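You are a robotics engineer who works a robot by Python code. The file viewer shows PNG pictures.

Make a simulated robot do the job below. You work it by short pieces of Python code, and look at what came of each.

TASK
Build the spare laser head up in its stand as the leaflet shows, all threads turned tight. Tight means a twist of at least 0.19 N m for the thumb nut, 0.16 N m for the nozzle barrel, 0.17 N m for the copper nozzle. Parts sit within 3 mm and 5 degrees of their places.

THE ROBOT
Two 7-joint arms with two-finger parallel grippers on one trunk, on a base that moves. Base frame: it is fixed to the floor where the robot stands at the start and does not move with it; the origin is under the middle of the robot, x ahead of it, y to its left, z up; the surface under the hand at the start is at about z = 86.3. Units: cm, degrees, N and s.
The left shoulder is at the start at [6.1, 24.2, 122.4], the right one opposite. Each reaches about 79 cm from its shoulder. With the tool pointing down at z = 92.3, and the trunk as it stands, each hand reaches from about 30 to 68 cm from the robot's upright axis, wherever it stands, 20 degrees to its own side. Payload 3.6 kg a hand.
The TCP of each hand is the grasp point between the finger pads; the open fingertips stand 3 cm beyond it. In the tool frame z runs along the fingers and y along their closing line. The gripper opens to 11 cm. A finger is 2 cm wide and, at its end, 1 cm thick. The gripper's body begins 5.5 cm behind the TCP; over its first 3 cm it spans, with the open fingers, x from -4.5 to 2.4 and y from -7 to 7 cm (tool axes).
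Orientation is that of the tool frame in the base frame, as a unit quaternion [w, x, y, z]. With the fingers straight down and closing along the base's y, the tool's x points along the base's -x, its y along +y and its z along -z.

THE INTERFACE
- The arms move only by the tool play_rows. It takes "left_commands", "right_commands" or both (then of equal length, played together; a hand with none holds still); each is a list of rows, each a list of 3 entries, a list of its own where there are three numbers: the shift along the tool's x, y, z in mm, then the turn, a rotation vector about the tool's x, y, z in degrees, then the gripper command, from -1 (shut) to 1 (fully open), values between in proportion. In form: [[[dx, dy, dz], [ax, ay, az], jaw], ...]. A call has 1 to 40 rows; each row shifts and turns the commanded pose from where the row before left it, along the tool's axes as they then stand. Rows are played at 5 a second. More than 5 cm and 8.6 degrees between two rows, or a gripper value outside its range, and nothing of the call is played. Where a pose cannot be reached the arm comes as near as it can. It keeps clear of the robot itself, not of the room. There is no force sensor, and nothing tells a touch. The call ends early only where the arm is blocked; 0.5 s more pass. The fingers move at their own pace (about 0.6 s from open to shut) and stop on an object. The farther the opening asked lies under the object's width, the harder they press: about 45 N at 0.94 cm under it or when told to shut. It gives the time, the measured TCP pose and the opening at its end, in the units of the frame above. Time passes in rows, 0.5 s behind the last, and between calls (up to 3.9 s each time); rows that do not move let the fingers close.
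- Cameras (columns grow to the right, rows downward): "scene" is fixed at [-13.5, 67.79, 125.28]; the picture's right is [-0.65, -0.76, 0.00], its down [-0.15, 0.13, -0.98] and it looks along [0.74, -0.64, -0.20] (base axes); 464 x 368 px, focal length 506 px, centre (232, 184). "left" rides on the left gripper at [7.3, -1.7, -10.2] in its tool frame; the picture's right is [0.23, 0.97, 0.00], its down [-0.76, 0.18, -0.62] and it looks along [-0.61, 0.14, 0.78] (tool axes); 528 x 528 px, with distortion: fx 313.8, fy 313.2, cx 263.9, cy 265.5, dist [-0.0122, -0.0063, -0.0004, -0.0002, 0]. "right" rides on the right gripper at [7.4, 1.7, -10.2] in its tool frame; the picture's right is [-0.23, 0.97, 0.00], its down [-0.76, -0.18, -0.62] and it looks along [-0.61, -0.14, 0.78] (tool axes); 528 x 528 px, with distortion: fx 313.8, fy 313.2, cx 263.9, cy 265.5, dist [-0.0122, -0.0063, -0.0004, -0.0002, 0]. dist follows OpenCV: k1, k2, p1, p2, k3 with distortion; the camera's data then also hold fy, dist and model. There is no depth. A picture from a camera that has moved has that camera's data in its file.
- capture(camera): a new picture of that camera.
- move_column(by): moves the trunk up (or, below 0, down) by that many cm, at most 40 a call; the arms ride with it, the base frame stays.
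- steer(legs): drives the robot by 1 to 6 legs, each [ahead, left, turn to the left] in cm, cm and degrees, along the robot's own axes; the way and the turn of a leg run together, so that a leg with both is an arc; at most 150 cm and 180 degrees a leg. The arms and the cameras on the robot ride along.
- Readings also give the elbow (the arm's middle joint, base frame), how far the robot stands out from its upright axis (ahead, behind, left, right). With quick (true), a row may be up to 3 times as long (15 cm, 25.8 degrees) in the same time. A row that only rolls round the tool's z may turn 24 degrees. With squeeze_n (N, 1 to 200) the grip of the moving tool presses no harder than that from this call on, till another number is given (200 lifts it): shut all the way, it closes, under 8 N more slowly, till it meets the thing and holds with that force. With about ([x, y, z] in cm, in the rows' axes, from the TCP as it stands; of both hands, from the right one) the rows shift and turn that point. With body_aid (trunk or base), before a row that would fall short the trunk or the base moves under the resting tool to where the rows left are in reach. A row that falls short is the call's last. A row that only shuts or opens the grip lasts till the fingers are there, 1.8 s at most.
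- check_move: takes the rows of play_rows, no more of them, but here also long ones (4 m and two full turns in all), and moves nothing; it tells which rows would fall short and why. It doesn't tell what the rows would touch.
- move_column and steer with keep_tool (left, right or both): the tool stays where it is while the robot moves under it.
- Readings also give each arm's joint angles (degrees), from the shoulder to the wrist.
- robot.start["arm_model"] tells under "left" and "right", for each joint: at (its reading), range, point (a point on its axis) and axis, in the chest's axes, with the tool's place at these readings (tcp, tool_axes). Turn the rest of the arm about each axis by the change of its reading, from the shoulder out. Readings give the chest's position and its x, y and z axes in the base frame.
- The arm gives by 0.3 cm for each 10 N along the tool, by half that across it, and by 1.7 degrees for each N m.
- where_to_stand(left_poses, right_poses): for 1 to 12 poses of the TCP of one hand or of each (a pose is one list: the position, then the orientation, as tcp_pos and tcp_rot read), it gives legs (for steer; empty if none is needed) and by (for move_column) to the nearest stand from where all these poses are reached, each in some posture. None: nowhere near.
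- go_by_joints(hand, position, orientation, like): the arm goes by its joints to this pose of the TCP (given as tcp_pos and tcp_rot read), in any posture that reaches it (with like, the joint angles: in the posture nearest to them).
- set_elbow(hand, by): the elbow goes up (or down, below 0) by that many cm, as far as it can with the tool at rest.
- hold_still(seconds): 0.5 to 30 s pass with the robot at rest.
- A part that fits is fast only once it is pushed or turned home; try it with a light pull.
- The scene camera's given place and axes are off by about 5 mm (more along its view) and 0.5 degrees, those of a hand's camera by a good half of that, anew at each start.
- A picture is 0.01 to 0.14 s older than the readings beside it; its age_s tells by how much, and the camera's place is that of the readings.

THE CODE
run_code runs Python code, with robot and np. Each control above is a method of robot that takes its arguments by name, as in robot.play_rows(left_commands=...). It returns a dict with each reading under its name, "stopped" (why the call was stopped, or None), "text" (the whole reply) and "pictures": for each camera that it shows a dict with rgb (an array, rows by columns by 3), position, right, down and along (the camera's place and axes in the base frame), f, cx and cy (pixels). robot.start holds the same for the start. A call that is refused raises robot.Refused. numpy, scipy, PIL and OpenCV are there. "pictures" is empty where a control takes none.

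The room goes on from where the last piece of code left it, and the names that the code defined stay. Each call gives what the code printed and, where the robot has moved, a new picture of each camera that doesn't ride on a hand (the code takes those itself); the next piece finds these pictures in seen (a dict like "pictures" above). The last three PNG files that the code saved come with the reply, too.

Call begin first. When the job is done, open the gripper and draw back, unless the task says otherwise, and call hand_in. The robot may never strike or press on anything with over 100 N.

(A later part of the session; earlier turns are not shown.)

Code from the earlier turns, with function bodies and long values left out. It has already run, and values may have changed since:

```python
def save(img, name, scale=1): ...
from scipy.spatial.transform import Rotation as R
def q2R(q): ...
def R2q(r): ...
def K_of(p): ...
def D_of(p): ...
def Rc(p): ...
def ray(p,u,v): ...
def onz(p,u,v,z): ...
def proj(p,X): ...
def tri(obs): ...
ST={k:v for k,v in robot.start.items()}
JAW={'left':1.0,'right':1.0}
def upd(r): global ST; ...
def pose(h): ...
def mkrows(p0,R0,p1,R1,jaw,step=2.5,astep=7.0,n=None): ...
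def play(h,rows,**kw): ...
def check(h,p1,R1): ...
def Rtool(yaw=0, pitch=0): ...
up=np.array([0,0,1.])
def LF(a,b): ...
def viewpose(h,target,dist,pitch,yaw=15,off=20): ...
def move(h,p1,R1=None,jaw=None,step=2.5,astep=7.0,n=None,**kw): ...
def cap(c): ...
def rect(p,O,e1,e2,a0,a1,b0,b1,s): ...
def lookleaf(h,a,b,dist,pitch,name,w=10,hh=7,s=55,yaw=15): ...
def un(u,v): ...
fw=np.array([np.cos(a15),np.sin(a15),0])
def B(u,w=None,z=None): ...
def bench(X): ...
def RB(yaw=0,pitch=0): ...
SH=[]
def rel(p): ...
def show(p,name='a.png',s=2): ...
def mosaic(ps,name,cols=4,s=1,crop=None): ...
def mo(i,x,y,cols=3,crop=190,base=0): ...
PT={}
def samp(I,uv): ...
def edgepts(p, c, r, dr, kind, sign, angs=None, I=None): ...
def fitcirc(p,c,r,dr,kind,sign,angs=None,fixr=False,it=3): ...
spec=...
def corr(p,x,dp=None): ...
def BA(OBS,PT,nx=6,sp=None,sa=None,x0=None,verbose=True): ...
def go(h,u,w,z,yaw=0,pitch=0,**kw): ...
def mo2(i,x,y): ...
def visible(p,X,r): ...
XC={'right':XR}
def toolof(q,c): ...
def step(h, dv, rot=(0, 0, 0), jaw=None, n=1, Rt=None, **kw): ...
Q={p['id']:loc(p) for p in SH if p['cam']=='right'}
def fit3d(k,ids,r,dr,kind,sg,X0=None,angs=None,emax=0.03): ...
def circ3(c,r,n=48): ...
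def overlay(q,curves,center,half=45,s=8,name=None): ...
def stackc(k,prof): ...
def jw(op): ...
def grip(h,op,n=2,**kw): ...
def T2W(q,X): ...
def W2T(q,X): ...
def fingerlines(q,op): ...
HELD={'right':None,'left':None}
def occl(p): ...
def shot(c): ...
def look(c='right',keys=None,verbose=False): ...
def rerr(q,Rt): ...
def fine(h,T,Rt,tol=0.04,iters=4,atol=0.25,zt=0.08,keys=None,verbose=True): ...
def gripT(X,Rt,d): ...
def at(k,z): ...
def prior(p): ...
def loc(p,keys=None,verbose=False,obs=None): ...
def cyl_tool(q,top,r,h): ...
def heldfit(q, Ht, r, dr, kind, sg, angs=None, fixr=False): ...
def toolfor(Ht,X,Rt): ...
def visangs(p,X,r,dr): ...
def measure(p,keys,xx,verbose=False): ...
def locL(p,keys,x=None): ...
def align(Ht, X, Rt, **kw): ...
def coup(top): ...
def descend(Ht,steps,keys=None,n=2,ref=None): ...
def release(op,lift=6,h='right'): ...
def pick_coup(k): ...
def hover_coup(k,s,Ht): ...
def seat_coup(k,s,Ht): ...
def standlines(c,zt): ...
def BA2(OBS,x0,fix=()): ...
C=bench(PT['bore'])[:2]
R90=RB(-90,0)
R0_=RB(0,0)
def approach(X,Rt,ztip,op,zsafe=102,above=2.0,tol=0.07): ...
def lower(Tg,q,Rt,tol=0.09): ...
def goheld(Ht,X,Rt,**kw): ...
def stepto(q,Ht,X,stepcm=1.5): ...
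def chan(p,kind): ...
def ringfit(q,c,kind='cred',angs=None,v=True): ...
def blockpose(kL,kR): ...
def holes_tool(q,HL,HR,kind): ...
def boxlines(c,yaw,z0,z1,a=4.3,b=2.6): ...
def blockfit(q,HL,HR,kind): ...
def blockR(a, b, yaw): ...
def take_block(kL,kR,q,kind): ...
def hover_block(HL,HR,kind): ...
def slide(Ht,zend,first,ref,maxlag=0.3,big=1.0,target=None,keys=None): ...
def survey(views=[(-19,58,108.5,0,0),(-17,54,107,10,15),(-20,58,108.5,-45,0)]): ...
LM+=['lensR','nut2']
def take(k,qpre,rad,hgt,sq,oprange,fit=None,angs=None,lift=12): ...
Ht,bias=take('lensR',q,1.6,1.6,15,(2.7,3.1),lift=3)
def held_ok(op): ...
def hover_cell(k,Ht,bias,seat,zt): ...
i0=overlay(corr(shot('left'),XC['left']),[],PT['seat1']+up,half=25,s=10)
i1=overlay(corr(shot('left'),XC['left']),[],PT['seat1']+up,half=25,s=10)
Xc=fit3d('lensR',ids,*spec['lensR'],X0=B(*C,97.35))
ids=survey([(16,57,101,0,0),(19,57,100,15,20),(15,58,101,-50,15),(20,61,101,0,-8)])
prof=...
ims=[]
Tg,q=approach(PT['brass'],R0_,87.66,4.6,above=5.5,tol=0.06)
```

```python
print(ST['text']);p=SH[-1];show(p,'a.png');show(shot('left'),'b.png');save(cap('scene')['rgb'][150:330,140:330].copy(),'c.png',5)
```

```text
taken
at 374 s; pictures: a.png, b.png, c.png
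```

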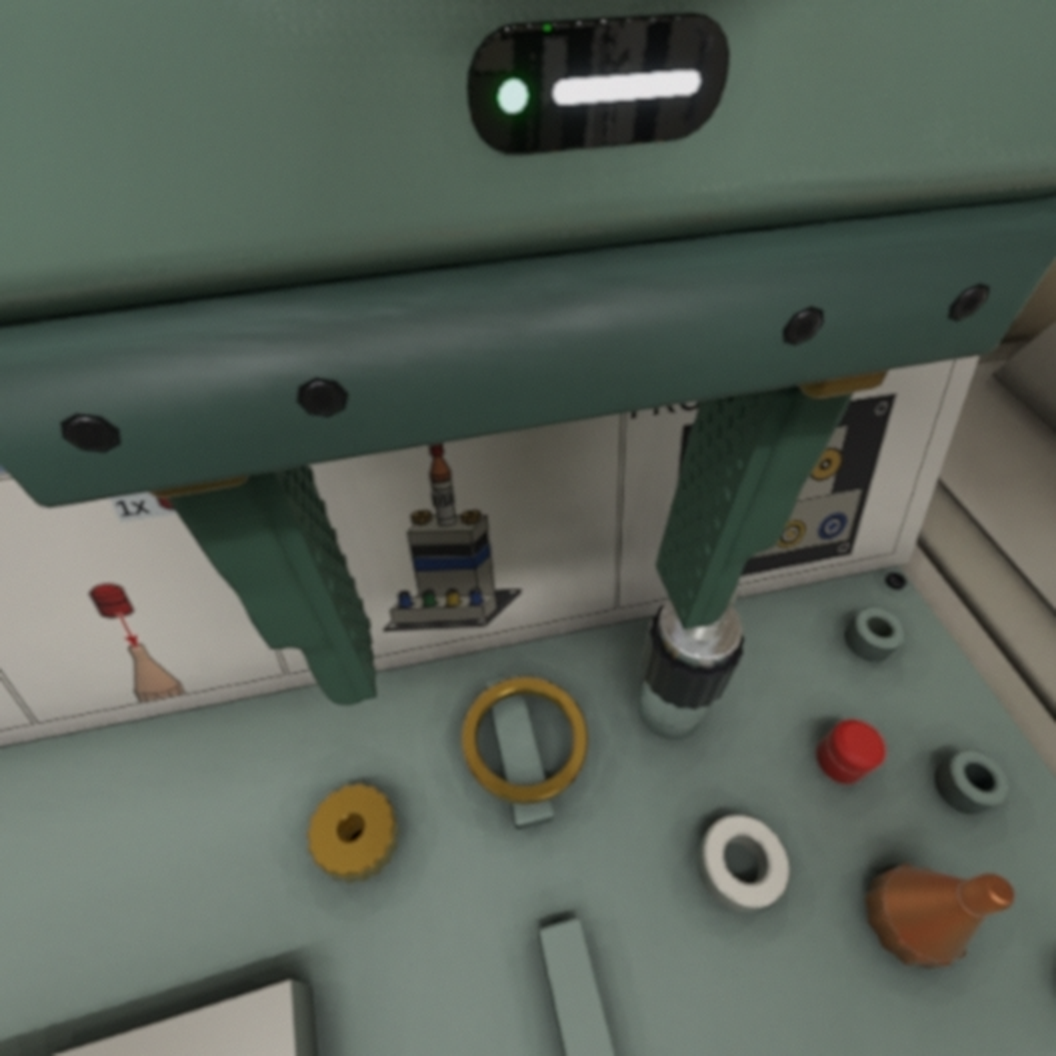

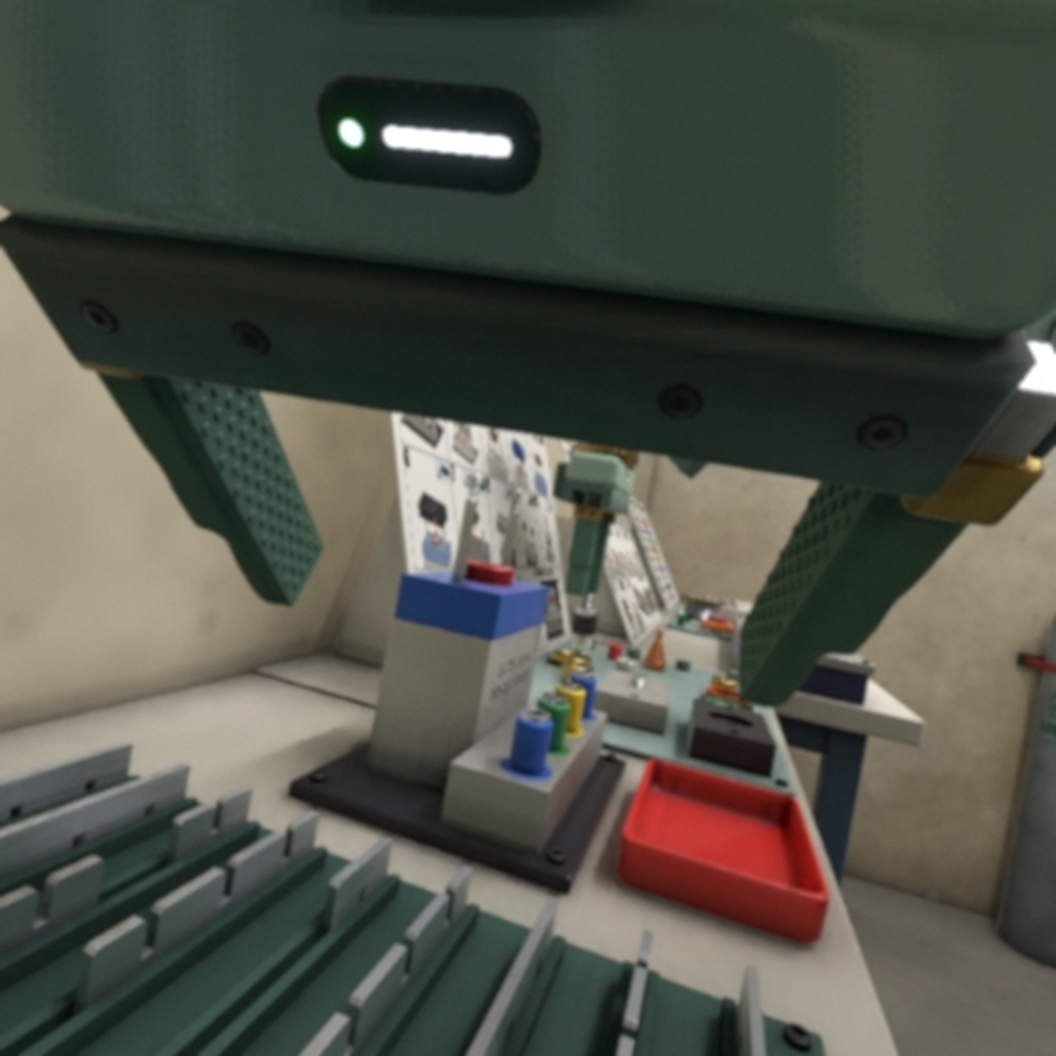

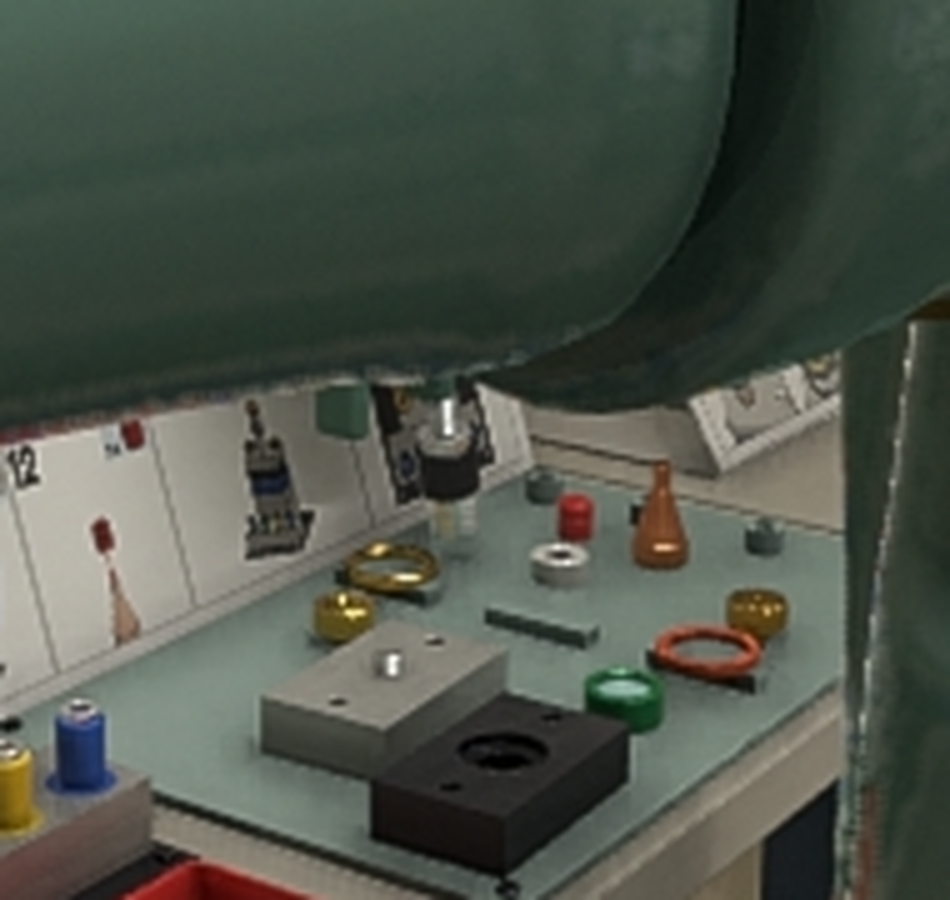

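```python
print({k:ST[k] for k in ST if k.startswith('right')})
q=look(verbose=True)
prof=[(0.55,94.2),(1.1,92.5),(1.3,92.0),(1.3,89.9),(1.1,86.72)]
i1=overlay(q,fingerlines(q,ST['right_opening'])+stackc('barrel',prof),at('barrel',91),half=60,s=7)
i2=overlay(q,[],at('barrel',91),half=60,s=7)
save(np.hstack([i1,i2]),'a.png');print(bench(T2W(q,[0,-ST['right_opening']/2,3])))
print([(p['id'],p['open'],round(p['t'],1)) for p in SH[-5:]])
```

```text
{'right_tcp_pos': [64.13, 4.89, 97.1], 'right_tcp_rot': [0.003, -0.132, 0.991, -0.011], 'right_opening': 7.11, 'right_joint angles': [110.2, 41.5, -121.5, 92.9, -104.4, 80.7, -156.1], 'right_elbow': [48.52, -17.02, 126.7], "right joints allow a turn about the tool's z of": [360.0, -10.0], 'right hand out of reach, approached as far as the arm can': 'row 1 (row 1: joint 3, 7 at its end (1 is at the shoulder); short by 0.4 cm and 6.0 degrees)'}
256 n 3 res 0.28 T [11.674 63.087 97.161] read [11.875 63.21  97.1  ] d [ 0.005 -0.018  0.024 -0.094  0.035  0.126] ['brass', 'white', 'nut1']
[15.29  63.106 94.235]
[(252, 11.02, 367.6), (253, 11.02, 369.6), (254, 7.11, 372.1), (255, 11.02, 372.1), (256, 7.11, 372.1)]
at 374 s; pictures: a.png
```

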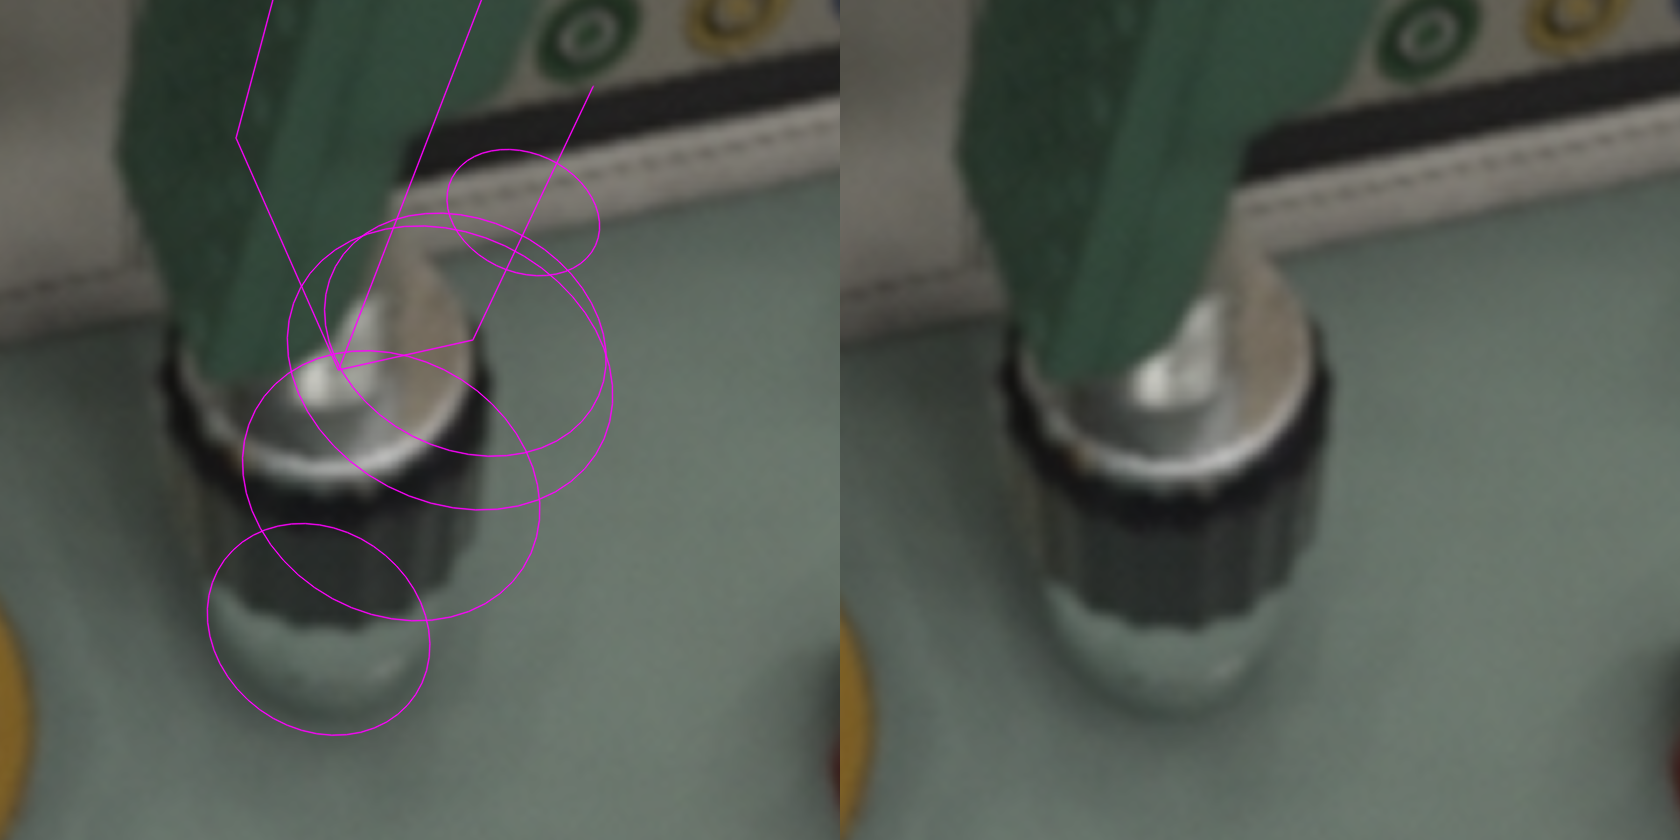

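```python
r=robot.capture(camera='right');print({k:v for k,v in r.items() if k!='pictures'})
q=look(verbose=True);q0=Q[254]
def tilted(base,axis,prof):
    axis=axis/np.linalg.norm(axis);e1=np.cross(fw,axis);e1/=np.linalg.norm(e1);e2=np.cross(axis,e1);a=np.linspace(0,2*np.pi,49)
    return [base+h*axis+r_*(np.cos(a)[:,None]*e1+np.sin(a)[:,None]*e2) for r_,h in prof]
pf=[(0.55,7.5),(1.1,5.75),(1.3,3.2),(1.1,0)]
ims=[]
for qq,t,op in[(q0,3,7.11),(q,9.5,5.5)]:
    ax=B(-np.tan(np.radians(t)),0,1);base=B(17.13,63.05,86.72+1.1*np.sin(np.radians(t)))
    ims.append(overlay(qq,fingerlines(qq,op)+tilted(base,ax,pf),at('barrel',91),half=60,s=7))
save(np.hstack(ims),'a.png')
```

```text
{'stopped': None, 'text': 'taken', 'taken': ''}
257 n 3 res 0.3 T [11.674 63.087 97.158] read [11.875 63.21  97.1  ] d [ 0.005 -0.018  0.021 -0.094  0.035  0.125] ['brass', 'white', 'nut1']
at 374 s; pictures: a.png
```

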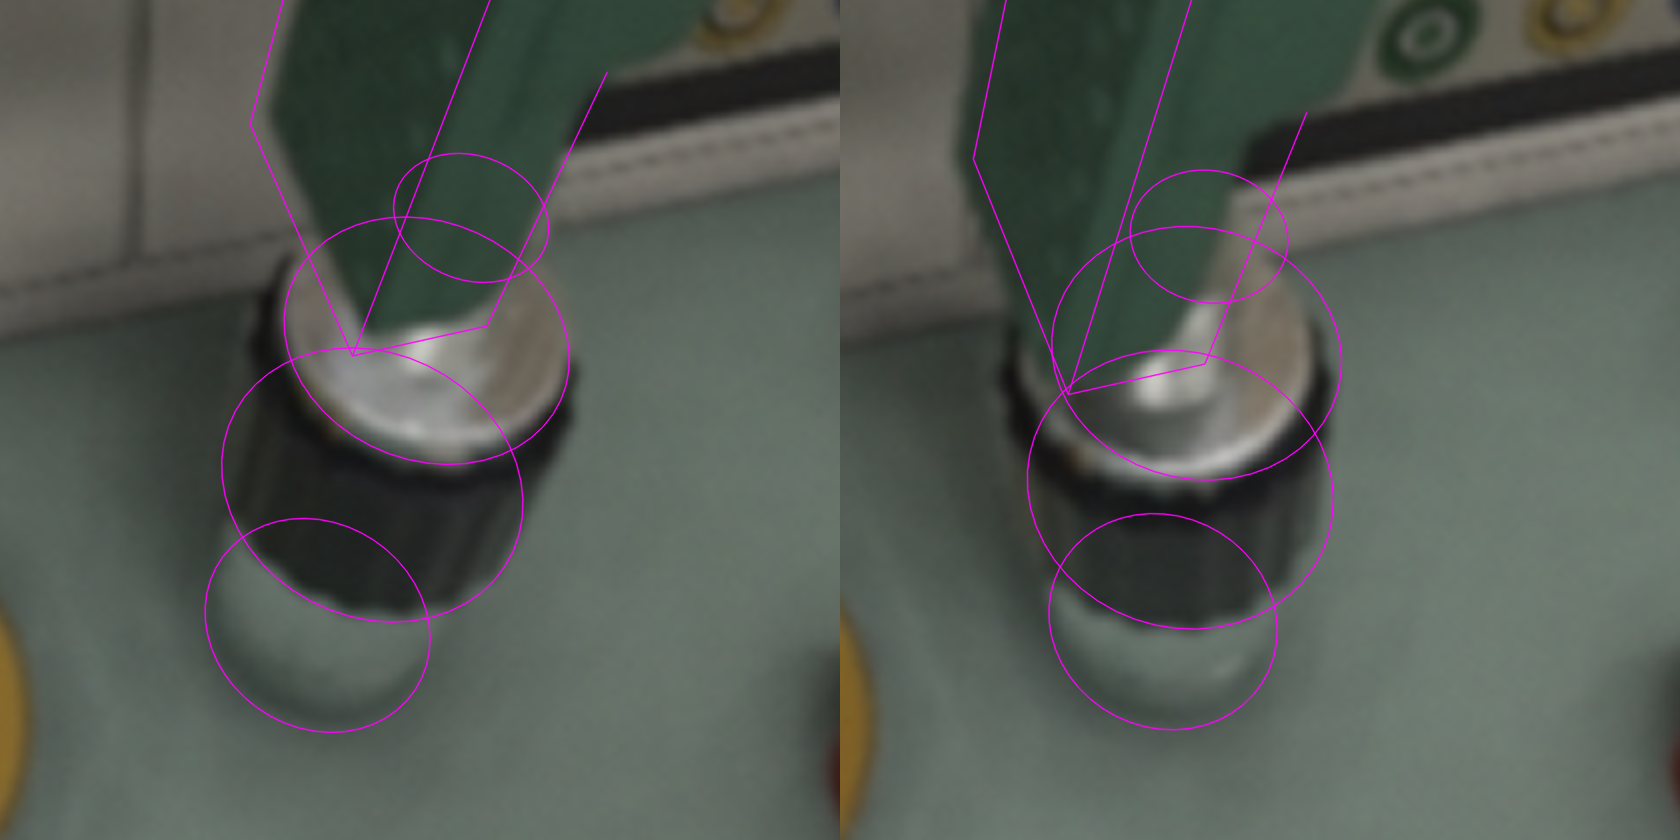

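```python
rows=[[[0,0,-0.7],[0,0,0],jw(o)] for o in(5.8,6.2,6.6,7.0,7.4,7.8)]
r=play('right',rows);print(ST['right_opening'],bench(pose('right')[0]))
q=look(verbose=True)
overlay(q,fingerlines(q,ST['right_opening'])+tilted(B(17.13,63.05,86.72),up,pf),at('barrel',91),half=60,s=7,name='a.png');
```

```text
7.82 [11.937 63.018 97.2  ]
258 n 3 res 0.13 T [11.835 63.007 97.202] read [11.937 63.018 97.2  ] d [ 0.008 -0.099  0.007 -0.015 -0.003 -0.053] ['brass', 'white', 'nut1']
at 375 s; pictures: scene, a.png
```

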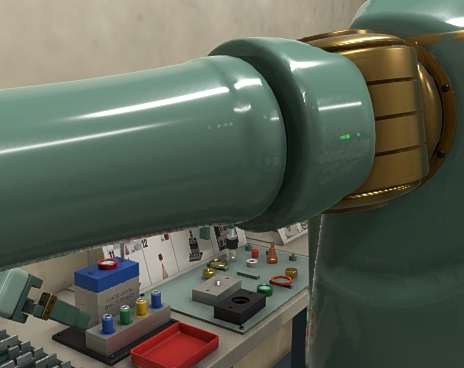

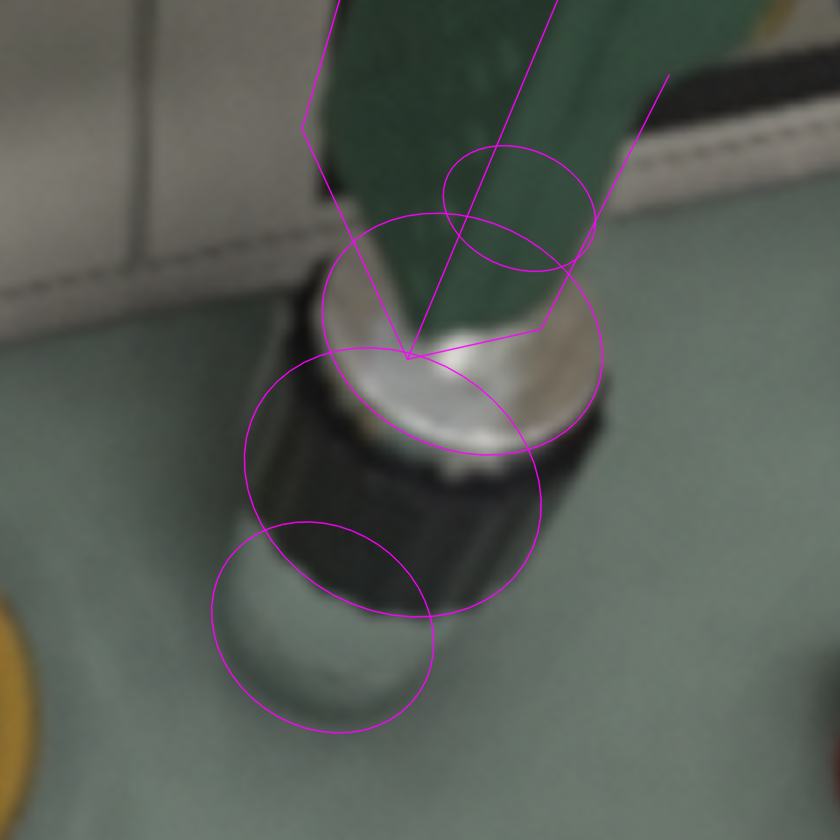

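```python
step('right',(0,0,1.2),n=4,Rt=q['TR']);step('right',(0,0,3),n=3,Rt=q['TR'])
def setopen(op,h='right'):
    for i in range(6):
        o=grip(h,op,n=2,squeeze_n=200)
        if abs(o-op)<0.15: return o
    raise Exception('opening not reached %s'%o)
def approach(X,Rt,ztip,op,zsafe=102,above=2.0,tol=0.07):
    Tg=np.array([X[0],X[1],ztip])-3*Rt.apply([0,0,1])
    move('right',np.array([Tg[0],Tg[1],zsafe]),Rt);setopen(op)
    move('right',Tg+above*up,Rt,step=2)
    q=fine('right',Tg+above*up,Rt,tol=tol,atol=0.45,zt=0.2,iters=2)
    return Tg,q
print(setopen(4.6))
q=look(verbose=True)
overlay(q,tilted(B(17.13,63.05,86.72),up,pf),at('barrel',91),half=60,s=7,name='a.png');
```

```text
4.63
259 n 3 res 0.21 T [ 11.971  63.062 100.908] read [ 11.92   63.033 100.84 ] d [-0.019  0.004 -0.027 -0.025 -0.037  0.002] ['brass', 'white', 'nut1']
at 378 s; pictures: scene, a.png
```

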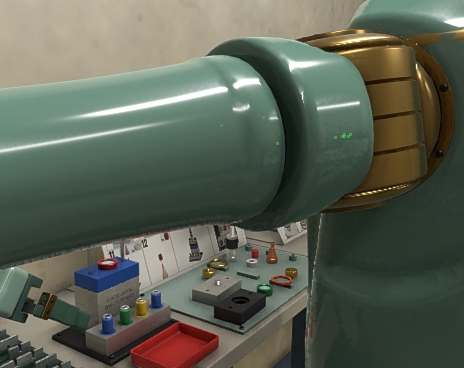

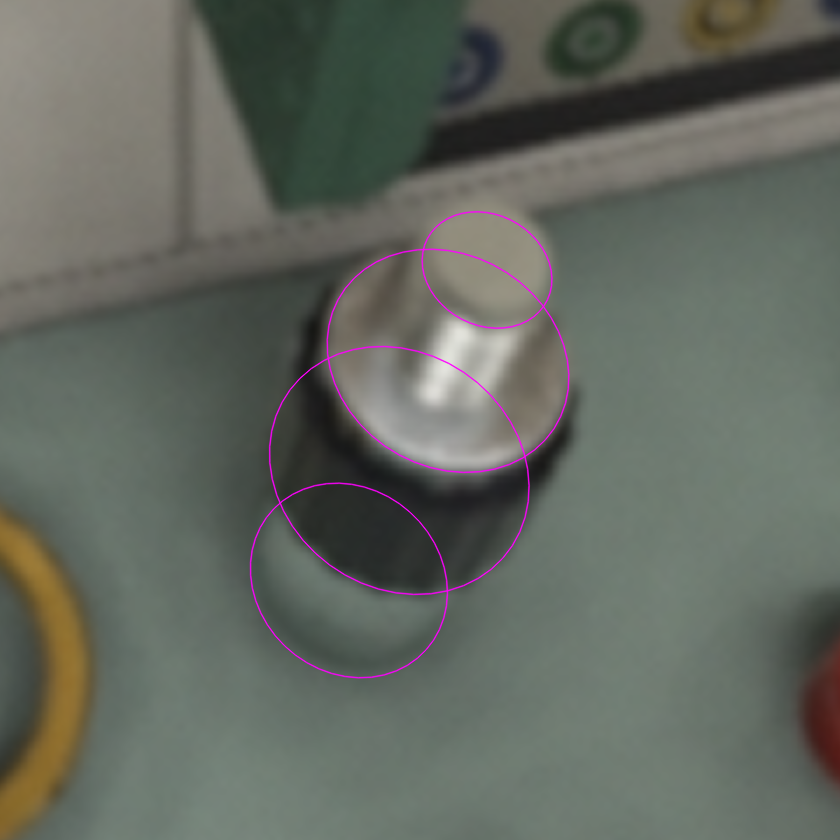

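```python
Tg=at('brass',87.66)+3*up+B(-0.04,0,0)
q=fine('right',Tg+10.2*up,R0_,tol=0.1,atol=0.4,zt=0.4,iters=2)
for hgt in(5.0,1.3):
    step('right',bench(Tg+hgt*up-q['T']),n=4,Rt=q['TR'])
    q=fine('right',Tg+hgt*up,R0_,tol=0.07,atol=0.5,zt=0.2,iters=2)
q=lower(Tg,q,R0_);print(q['used'],ST['right_joint angles'])
overlay(q,fingerlines(q,4.6)+stackc('brass',[(1.745,87.9)])+stackc('barrel',[(1.3,92),(1.3,89.9)]),T2W(q,[0,-1,2.0]),half=110,s=4,name='a.png');
```

```text
fine n 3 res 0.21 err [-0.094 -0.149 -0.048] ang [-0.028  0.103  0.125]
 fine n 3 res 0.07 err [-0.054 -0.066  0.005] ang [-0.031  0.088  0.137]
 fine n 3 res 0.12 err [0.015 0.09  0.018] ang [-0.009  0.132  0.164]
 fine n 3 res 0.19 err [ 0.076 -0.018 -0.   ] ang [-0.068  0.084  0.149]
 fine n 3 res 0.14 err [-0.011  0.003 -0.029] ang [-0.005  0.064  0.142]
 fine n 2 res 0.12 err [-0.03  -0.055  0.022] ang [-0.05   0.102  0.128]
 fine n 2 res 0.11 err [-0.078  0.011 -0.076] ang [-0.046  0.043  0.157]
['white', 'nut1'] [101.5, 40.9, -121.0, 89.9, -106.2, 73.3, -153.5]
at 383 s; pictures: scene, a.png
```

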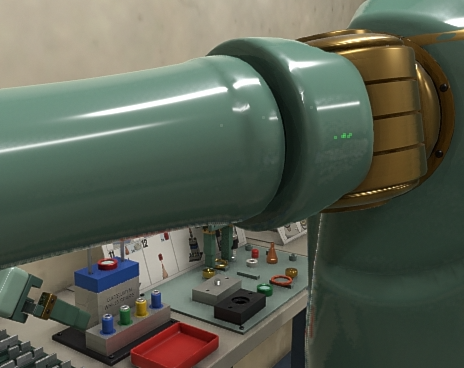

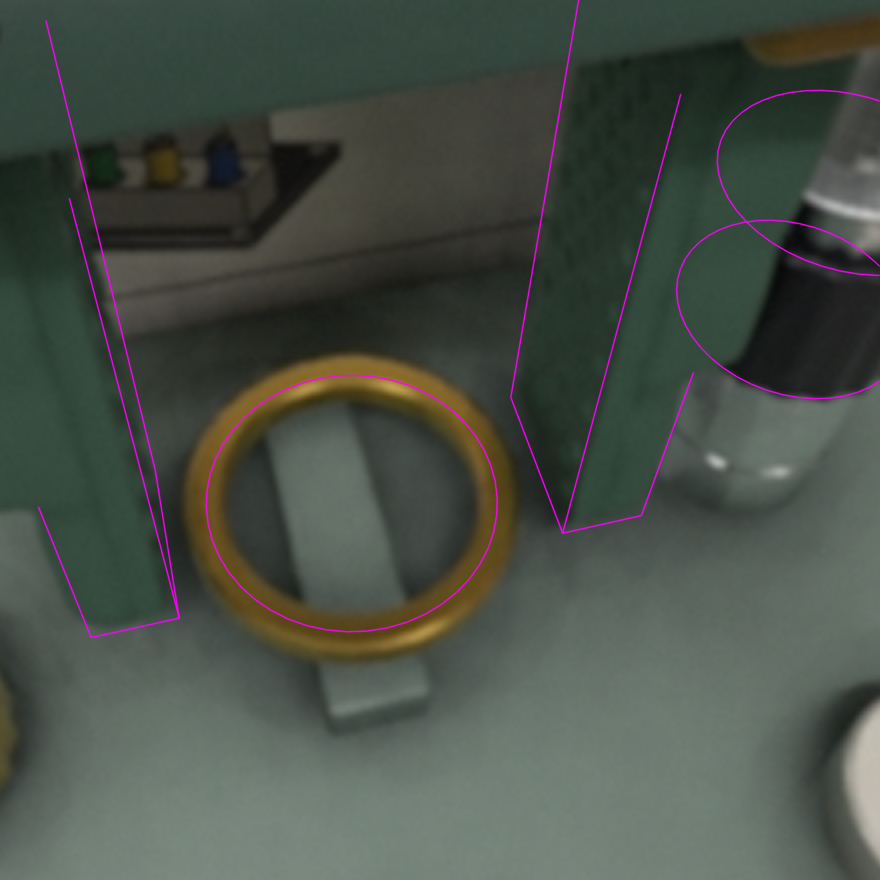

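```python
def take_ring(k,kind,q,lift=8):
    Hp=W2T(q,PT[k]);bias=Hp-W2T(q,ringfit(q,PT[k],kind));print('Hp',Hp,'bias',bias)
    LM.remove(k)
    op=grip('right',0,n=3,squeeze_n=15);print('grip',op);assert 3.5<op<4.1
    HELD['right']=cyl_tool(q,PT[k]+0.2*up,2.05,0.5)
    q=look();Ht=W2T(q,ringfit(q,T2W(q,Hp-bias),kind))+bias
    step('right',(0,0,0.8),n=3,Rt=q['TR']);upd(robot.hold_still(seconds=1.0));held_ok(op)
    step('right',(0,0,lift-0.8),n=int(np.ceil(lift/1.5)),Rt=q['TR']);held_ok(op)
    q=look();Ht2=W2T(q,ringfit(q,T2W(q,Ht-bias),kind))+bias;print('Ht',Ht,Ht2);return Ht2,bias,q
step('right',(0,0,-0.15),Rt=q['TR']);q=look(verbose=True)
Ht,bias,q=take_ring('brass','cyel',q)
overlay(q,[circ3(T2W(q,Ht),1.745)],T2W(q,[0,0,2.5]),half=80,s=6,name='a.png');
```

```text
267 n 2 res 0.09 T [11.945 62.935 90.593] read [12.001 62.908 90.68 ] d [-0.024 -0.052  0.081 -0.066 -0.035 -0.004] ['white', 'nut1']
  ring in [-0.025 -0.071  0.   ] 1.48 0.02  out [0.002 0.068 0.   ] 2.036 0.027
Hp [0.025 0.026 2.693] bias [-0.001 -0.011 -0.   ]
grip 3.88
  ring in [-0.015  0.008  0.   ] 1.487 0.018  out [0.003 0.103 0.   ] 2.071 0.042
  ring in [ 0.019 -0.064  0.   ] 1.503 0.018  out [-0.021  0.006  0.   ] 2.038 0.028
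Ht [-0.031  0.032  2.693] [-0.002  0.033  2.693]
at 389 s; pictures: scene, a.png
```

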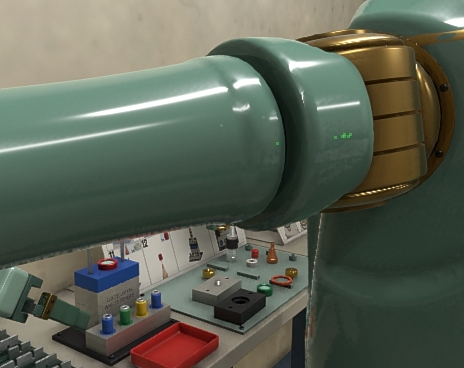

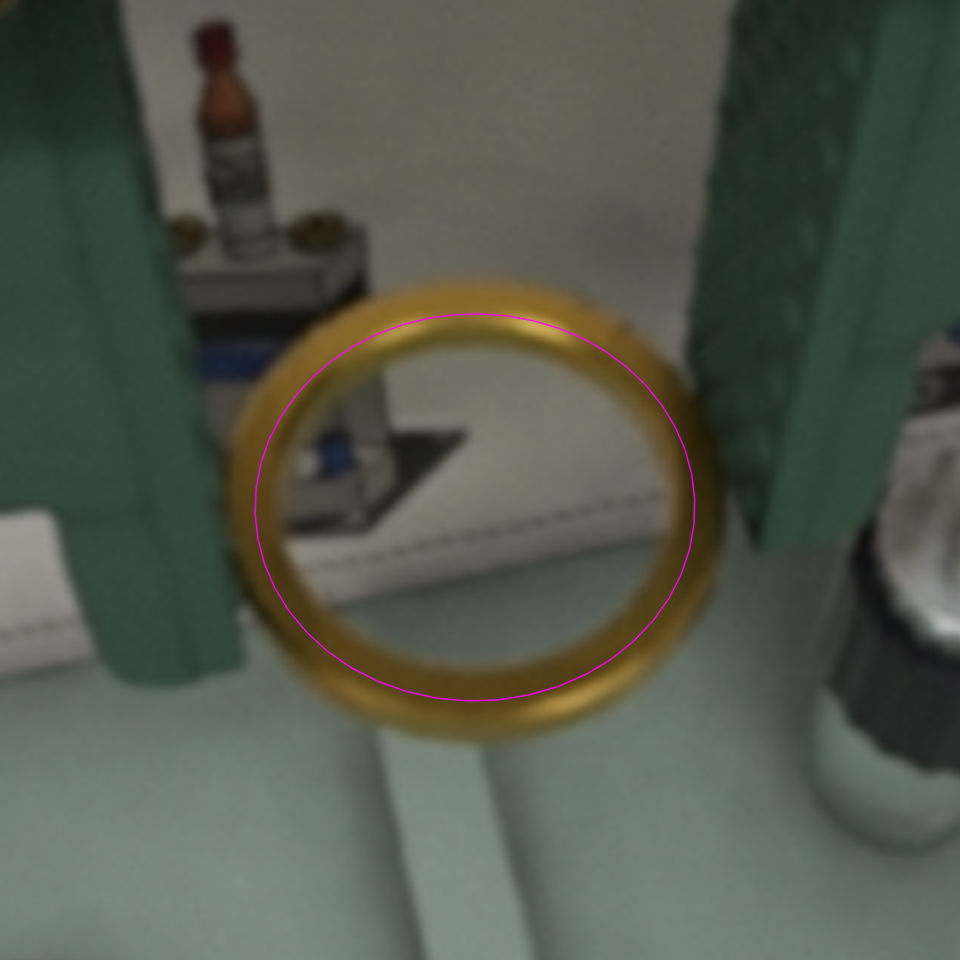

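```python
def hover_ring(Ht,cell,zt,op):
    c=bench(PT[cell])[:2]
    goheld(Ht,B(4,55,99),RB(-30,0),step=1.5,astep=5);held_ok(op)
    goheld(Ht,B(-8,57,105),R90,step=1.5,astep=5);held_ok(op)
    goheld(Ht,B(*c,105),R90,step=1.5);held_ok(op)
    q=look(verbose=True)
    stepto(q,Ht,B(*c,104));q=align(Ht,B(*c,104),R90,tol=0.1,iters=2,zt=0.3,atol=0.35)
    stepto(q,Ht,B(*c,zt+3));q=look(verbose=True)
    HELD['right']=None
    if cell not in LM: LM.append(cell)
    stepto(q,Ht,B(*c,zt+1.45));q=align(Ht,B(*c,zt+1.45),R90,atol=0.5,tol=0.04,iters=5);print(q['used']);held_ok(op)
    i1=overlay(q,[circ3(T2W(q,Ht),1.745),(circ3(B(*c,zt+0.92),1.47),(0,255,255))],T2W(q,[0,0,3]),half=65,s=6)
    i2=overlay(corr(shot('left'),XC['left']),[],B(*c,zt+1),half=39,s=10)
    save(np.hstack([i1,i2]),'a.png');return q
Ht=np.array([0.0,0.025,2.693])
q=hover_ring(Ht,'cellR',96.5,3.88)
```

```text
270 n 5 res 0.22 T [-18.456  62.099 107.682] read [-18.461  62.197 107.54 ] d [-0.206 -0.021  0.045  0.011 -0.117  0.067] ['scrFL', 'greyL', 't0', 't1', 't2']
 align n 5 res 0.17 err [-0.043  0.048 -0.024] ang [ 0.006 -0.041  0.128]
272 n 4 res 0.25 T [-18.468  62.232 102.294] read [-18.393  62.221 102.24 ] d [-0.12  -0.087 -0.045  0.045  0.014 -0.013] ['greyL', 't0', 't1', 't2']
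 align n 3 res 0.29 err [0.003 0.064 0.156] ang [-0.142  0.018  0.049]
 align n 3 res 0.33 err [ 0.018 -0.007 -0.08 ] ang [-0.087  0.027 -0.018]
['t0', 't1', 'cellR']
at 399 s; pictures: scene, a.png
```

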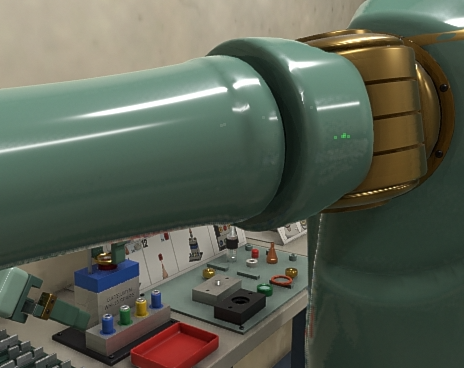

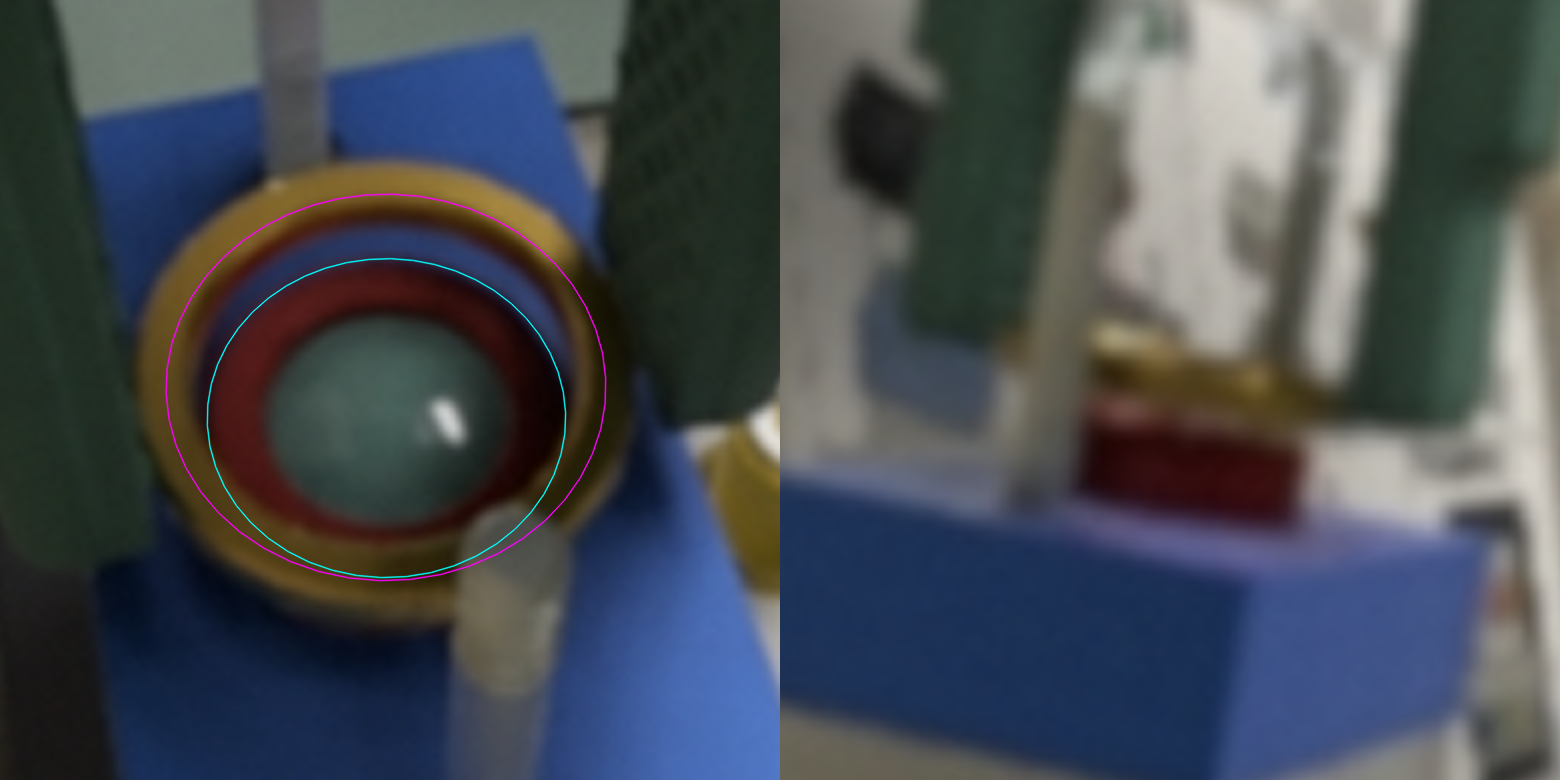

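```python
def seat_ring(Ht,zt,cell):
    q,zc=slide(Ht,zt+0.12,[0.35,0.3,0.3,0.2],R90,maxlag=0.2,big=0.15)
    i0=overlay(q,[circ3(T2W(q,Ht),1.745)],T2W(q,[0,0,3]),half=62,s=4)
    z=T2W(q,Ht)[2];assert z<zt+0.55,z
    step('right',(0,0,max(0.05,z-zc-0.05)),Rt=q['TR'])
    release(4.7,lift=9);setopen(11)
    ids=survey([(-20,58,108.5,-45,0),(-17,54,108,5,15)])
    fit3d(cell,ids,*spec[cell])
    ims=[i0]+[overlay(Q[i],[],B(*C,zt+0.5),half=62,s=4) for i in ids]+[overlay(corr(shot('left'),XC['left']),[],B(*C,zt+0.5),half=31,s=8)]
    save(np.vstack([np.hstack(ims[:2]),np.hstack(ims[2:])]),'a.png')
seat_ring(Ht,96.5,'cellR')
```

```text
cmd 97.66 pos [-18.475  62.23   97.693] lag 0.03 n 3 ang [-0.137  0.001  0.029]
 cmd 97.36 pos [-18.446  62.227  97.299] lag -0.06 n 3 ang [-0.038  0.043  0.005]
 cmd 97.06 pos [-18.453  62.197  97.114] lag 0.06 n 3 ang [-0.005 -0.004  0.011]
 cmd 96.86 pos [-18.437  62.18   96.881] lag 0.02 n 3 ang [-0.071 -0.008 -0.02 ]
 cmd 96.71 pos [-18.434  62.231  96.868] lag 0.16 n 3 ang [-0.    -0.042 -0.048]
 cmd 96.62 pos [-18.437  62.233  96.868] lag 0.25 n 3 ang [ 0.042 -0.085 -0.028]
HANGS
opening 4.68
cellR [-18.465  62.211  97.356] r 1.005 n 2 err 0.006
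at 412 s; pictures: scene, a.png
```

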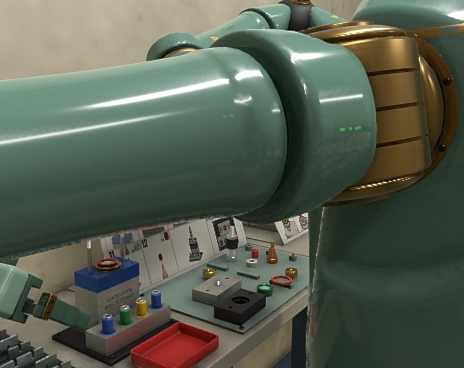

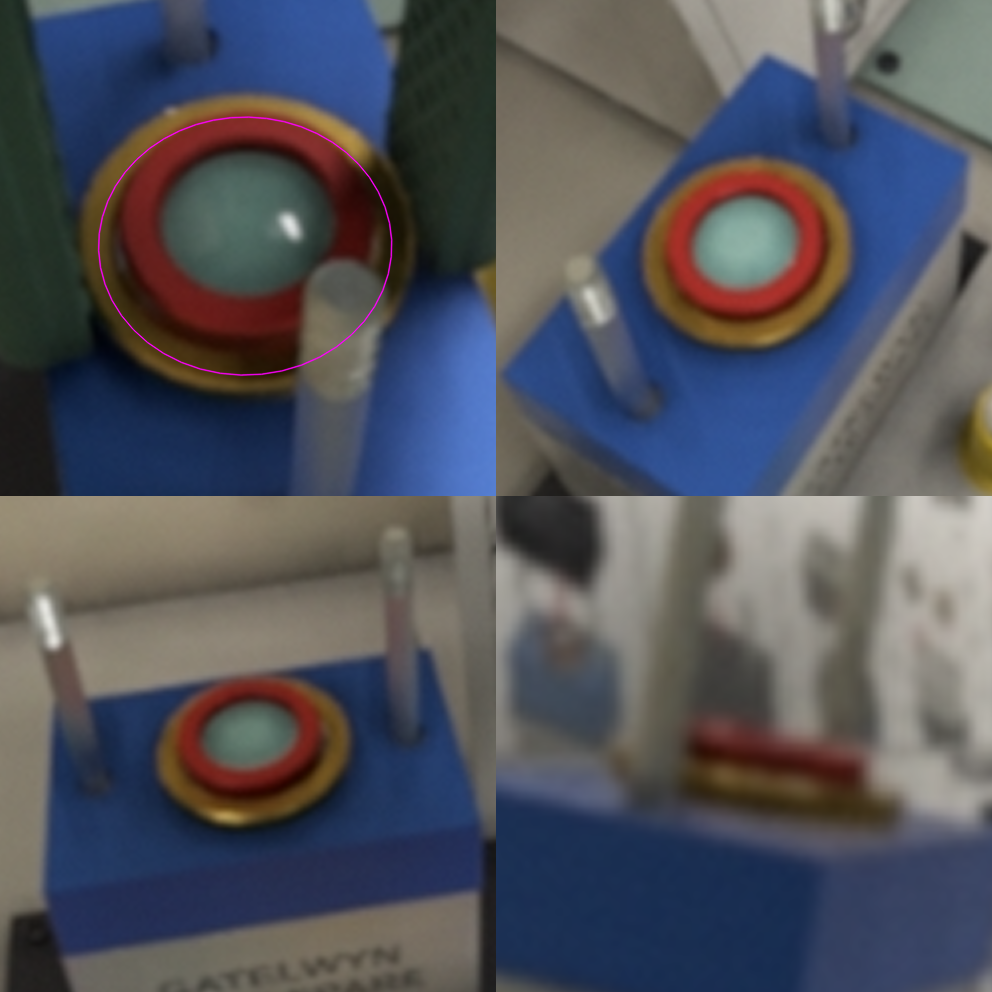

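```python
C=np.array([-18.50,62.29]);LM.remove('cellR')
cB,yB=blockpose('blkL','blkR');print(bench(cB),yB)
Rb=RB(yB,0)
go('right',-5,50,106,0,0)
Tg,q=approach(cB,Rb,87.4,9.8,zsafe=100,above=2.4)
q=lower(Tg,q,Rb);print(q['used'],ST['right_joint angles'])
overlay(q,fingerlines(q,9.8)+boxlines(bench(cB),yB,86.72,88.92),T2W(q,[0,0,2]),half=150,s=3,name='b.png');
def take_block(kL,kR,q,kind,dw=0):
    HL,HR=W2T(q,PT[kL]),W2T(q,PT[kR]);print(HL,HR);HL,HR=blockfit(q,HL,HR,kind)
    LM.remove(kL);LM.remove(kR)
    op=grip('right',0,n=3,squeeze_n=35);print('grip',op);assert 8.2<op<8.8
    z=HL[2];HELD['right']=np.array([[x,y,zz] for x in(-2.8,2.8) for y in(-4.4,4.4) for zz in(z-1,z+2.3)])
    q=look();HL,HR=blockfit(q,HL,HR,kind)
    step('right',(0,0,1),n=3,Rt=q['TR']);held_ok(op);step('right',(0,dw,17),n=9,Rt=q['TR']);held_ok(op)
    q=look();return blockfit(q,HL,HR,kind)
HL,HR=take_block('blkL','blkR',q,'lum',dw=3)
q,HL,HR,Hc,Rk=hover_block(HL,HR,'lum')
overlay(q,[circ3(T2W(q,HL),0.35),circ3(T2W(q,HR),0.35)],T2W(q,Hc),half=150,s=3,name='a.png');
```

```text
[-2.434 47.987 88.929] 2.4879757843958488
off by 0.3 0.7 time_s: 414.5
left_tcp_pos: [43.54, 49.76, 99.04]
left_tcp_rot: [0.371, 0.486, 0.756, -0.237]
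left_opening: 11.02
left_joint angles: [85.0, 72.5, -99.1, 110.7, 143.2, -47.2, -59.0]
left_elbow: [11.33, 72.31, 119.85]
right_tcp_pos: [45.8, 14.79, 99.71]
right_tcp_rot: [-0.003, -0.148, 0.989, -0.003]
r
 fine n 6 res 0.23 err [ 0.033  0.003 -0.161] ang [ 0.035 -0.131  0.051]
 fine n 4 res 0.4 err [-0.038  0.058 -0.04 ] ang [ 0.041 -0.154  0.087]
['scrFL', 'blkL', 'blkR', 'lensG'] [100.9, 28.7, -122.0, 120.0, -122.7, 73.4, -109.7]
[-0.069  3.333  1.514] [-0.059 -3.265  1.508]
  holes [-0.082  3.333  1.542] [-0.089 -3.263  1.542] r 0.345
grip 8.53
  holes [-0.051  3.317  1.487] [ 0.006 -3.278  1.487] r 0.348
  holes [-0.048  3.318  1.482] [ 0.015 -3.277  1.482] r 0.348
290 n 6 res 0.19 T [-18.585  62.177 107.923] read [-18.488  62.174 107.89 ] d [-0.007  0.051  0.005  0.099 -0.073  0.066] ['greyL', 'nut1', 't0', 't1', 't2', 't3']
  holes [-0.049  3.318  1.484] [ 0.012 -3.278  1.484] r 0.347
 align n 5 res 0.12 err [0.088 0.091 0.06 ] ang [-0.425  0.106  0.255]
 align n 6 res 0.38 err [-0.027 -0.04  -0.037] ang [ 0.332  0.189 -0.234]
 align n 6 res 0.19 err [-0.032 -0.012 -0.049] ang [ 0.069 -0.251 -0.229]
 align n 5 res 0.12 err [0.121 0.009 0.082] ang [-0.432 -0.014  0.323]
 align n 5 res 0.31 err [-0.101  0.029 -0.048] ang [-0.394 -0.008  0.272]
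 align n 5 res 0.14 err [-0.073  0.     0.104] ang [0.324 0.038 0.263]
 align n 5 res 0.25 err [ 0.046  0.044 -0.06 ] ang [-0.152  0.402 -0.296]
 align n 5 res 0.16 err [ 0.044 -0.082 -0.056] ang [ 0.067 -0.411  0.238]
 align n 5 res 0.47 err [0.046 0.002 0.023] ang [-0.233  0.228 -0.278]
 align n 5 res 0.24 err [-0.012  0.016  0.049] ang [-0.175  0.229 -0.253]
['greyL', 't0', 't1', 't2', 't3']
holes at [-21.786  62.277 104.291] [-15.19   62.271 104.311]
at 430 s; pictures: scene, b.png, a.png
```

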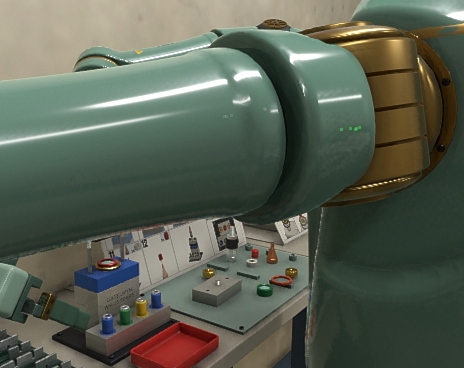

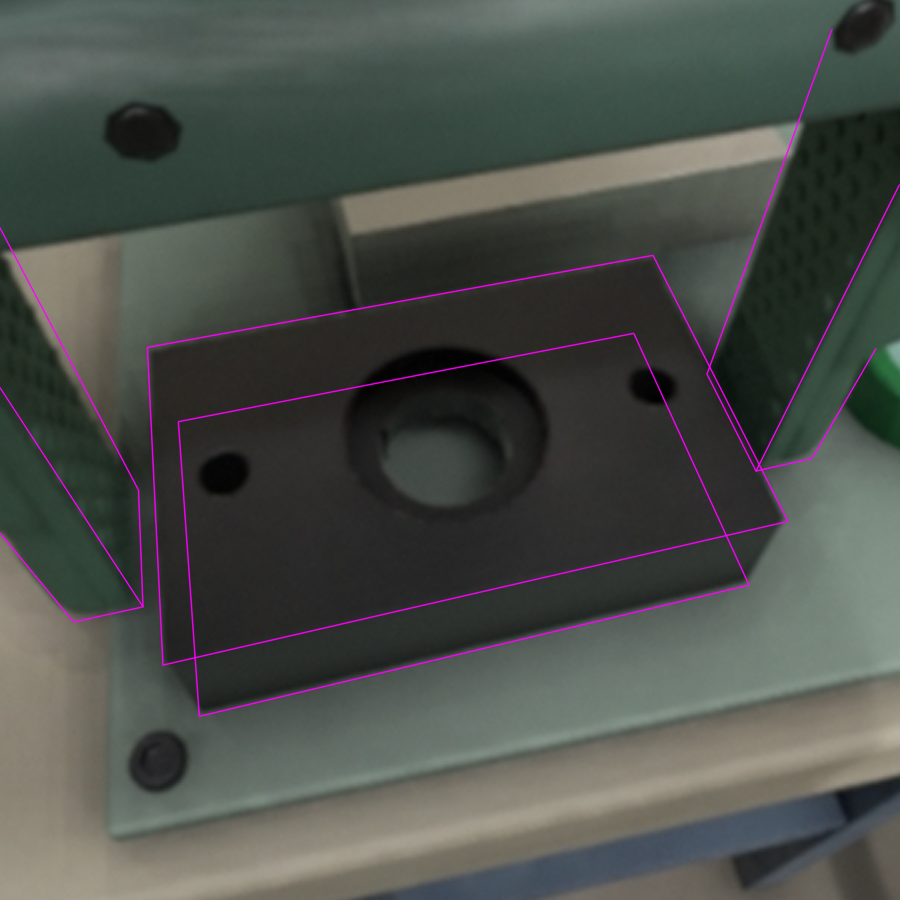

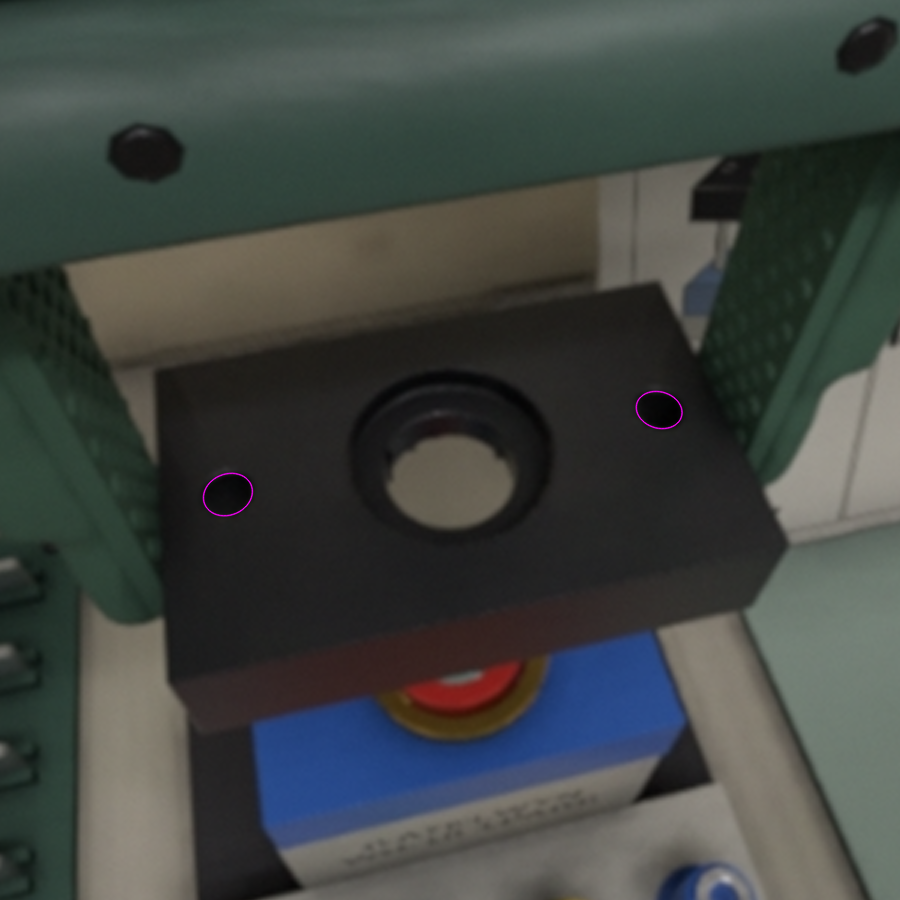

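```python
def align(Ht,X,Rt,**kw):
    for i in range(kw.get('iters',4)+1):
        q=look('right',kw.get('keys'));e=bench(X-T2W(q,Ht));ea=rerr(q,Rt)
        print(' align n',q['n'],'res',round(q['res'],2),'err',e,'ang',ea)
        at_=kw.get('atol',0.45)
        if (np.hypot(e[0],e[1])<kw.get('tol',0.035) and abs(e[2])<kw.get('zt',0.12) and np.abs(ea).max()<at_) or i==kw.get('iters',4): break
        assert np.linalg.norm(e)<1.0
        if np.abs(ea).max()>=at_:
            ea=ea*(0.6 if np.abs(ea).max()<0.8 else 0.9);e=bench(toolfor(Ht,X,q['TR']*R.from_rotvec(np.radians(ea)))-q['T'])
        else: ea=(0,0,0)
        step('right',e*(0.9 if i==0 else 0.7),ea,Rt=q['TR'])
    return q
q,zc=slide(Hc,98.3,[0.3,0.3,0.4,0.6,1,1,0.8,0.5,0.4,0.3],Rk,maxlag=0.3,big=0.25)
overlay(q,[],T2W(q,Hc),half=150,s=3,name='a.png');overlay(corr(shot('left'),XC['left']),[],B(*C,97),half=60,s=7,name='b.png');
```

```text
cmd 104.0 pos [-18.479  62.319 104.012] lag 0.01 n 5 ang [-0.146  0.197 -0.242]
 cmd 103.7 pos [-18.461  62.293 103.735] lag 0.03 n 5 ang [-0.11   0.187 -0.216]
 cmd 103.3 pos [-18.452  62.333 103.305] lag 0.0 n 4 ang [-0.142  0.206 -0.214]
 cmd 102.7 pos [-18.451  62.292 102.759] lag 0.05 n 4 ang [-0.068  0.244 -0.225]
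 cmd 101.7 pos [-18.445  62.284 102.751] lag 1.05 n 5 ang [ 0.032  0.586 -0.236]
HANGS
at 433 s; pictures: scene, a.png, b.png
```

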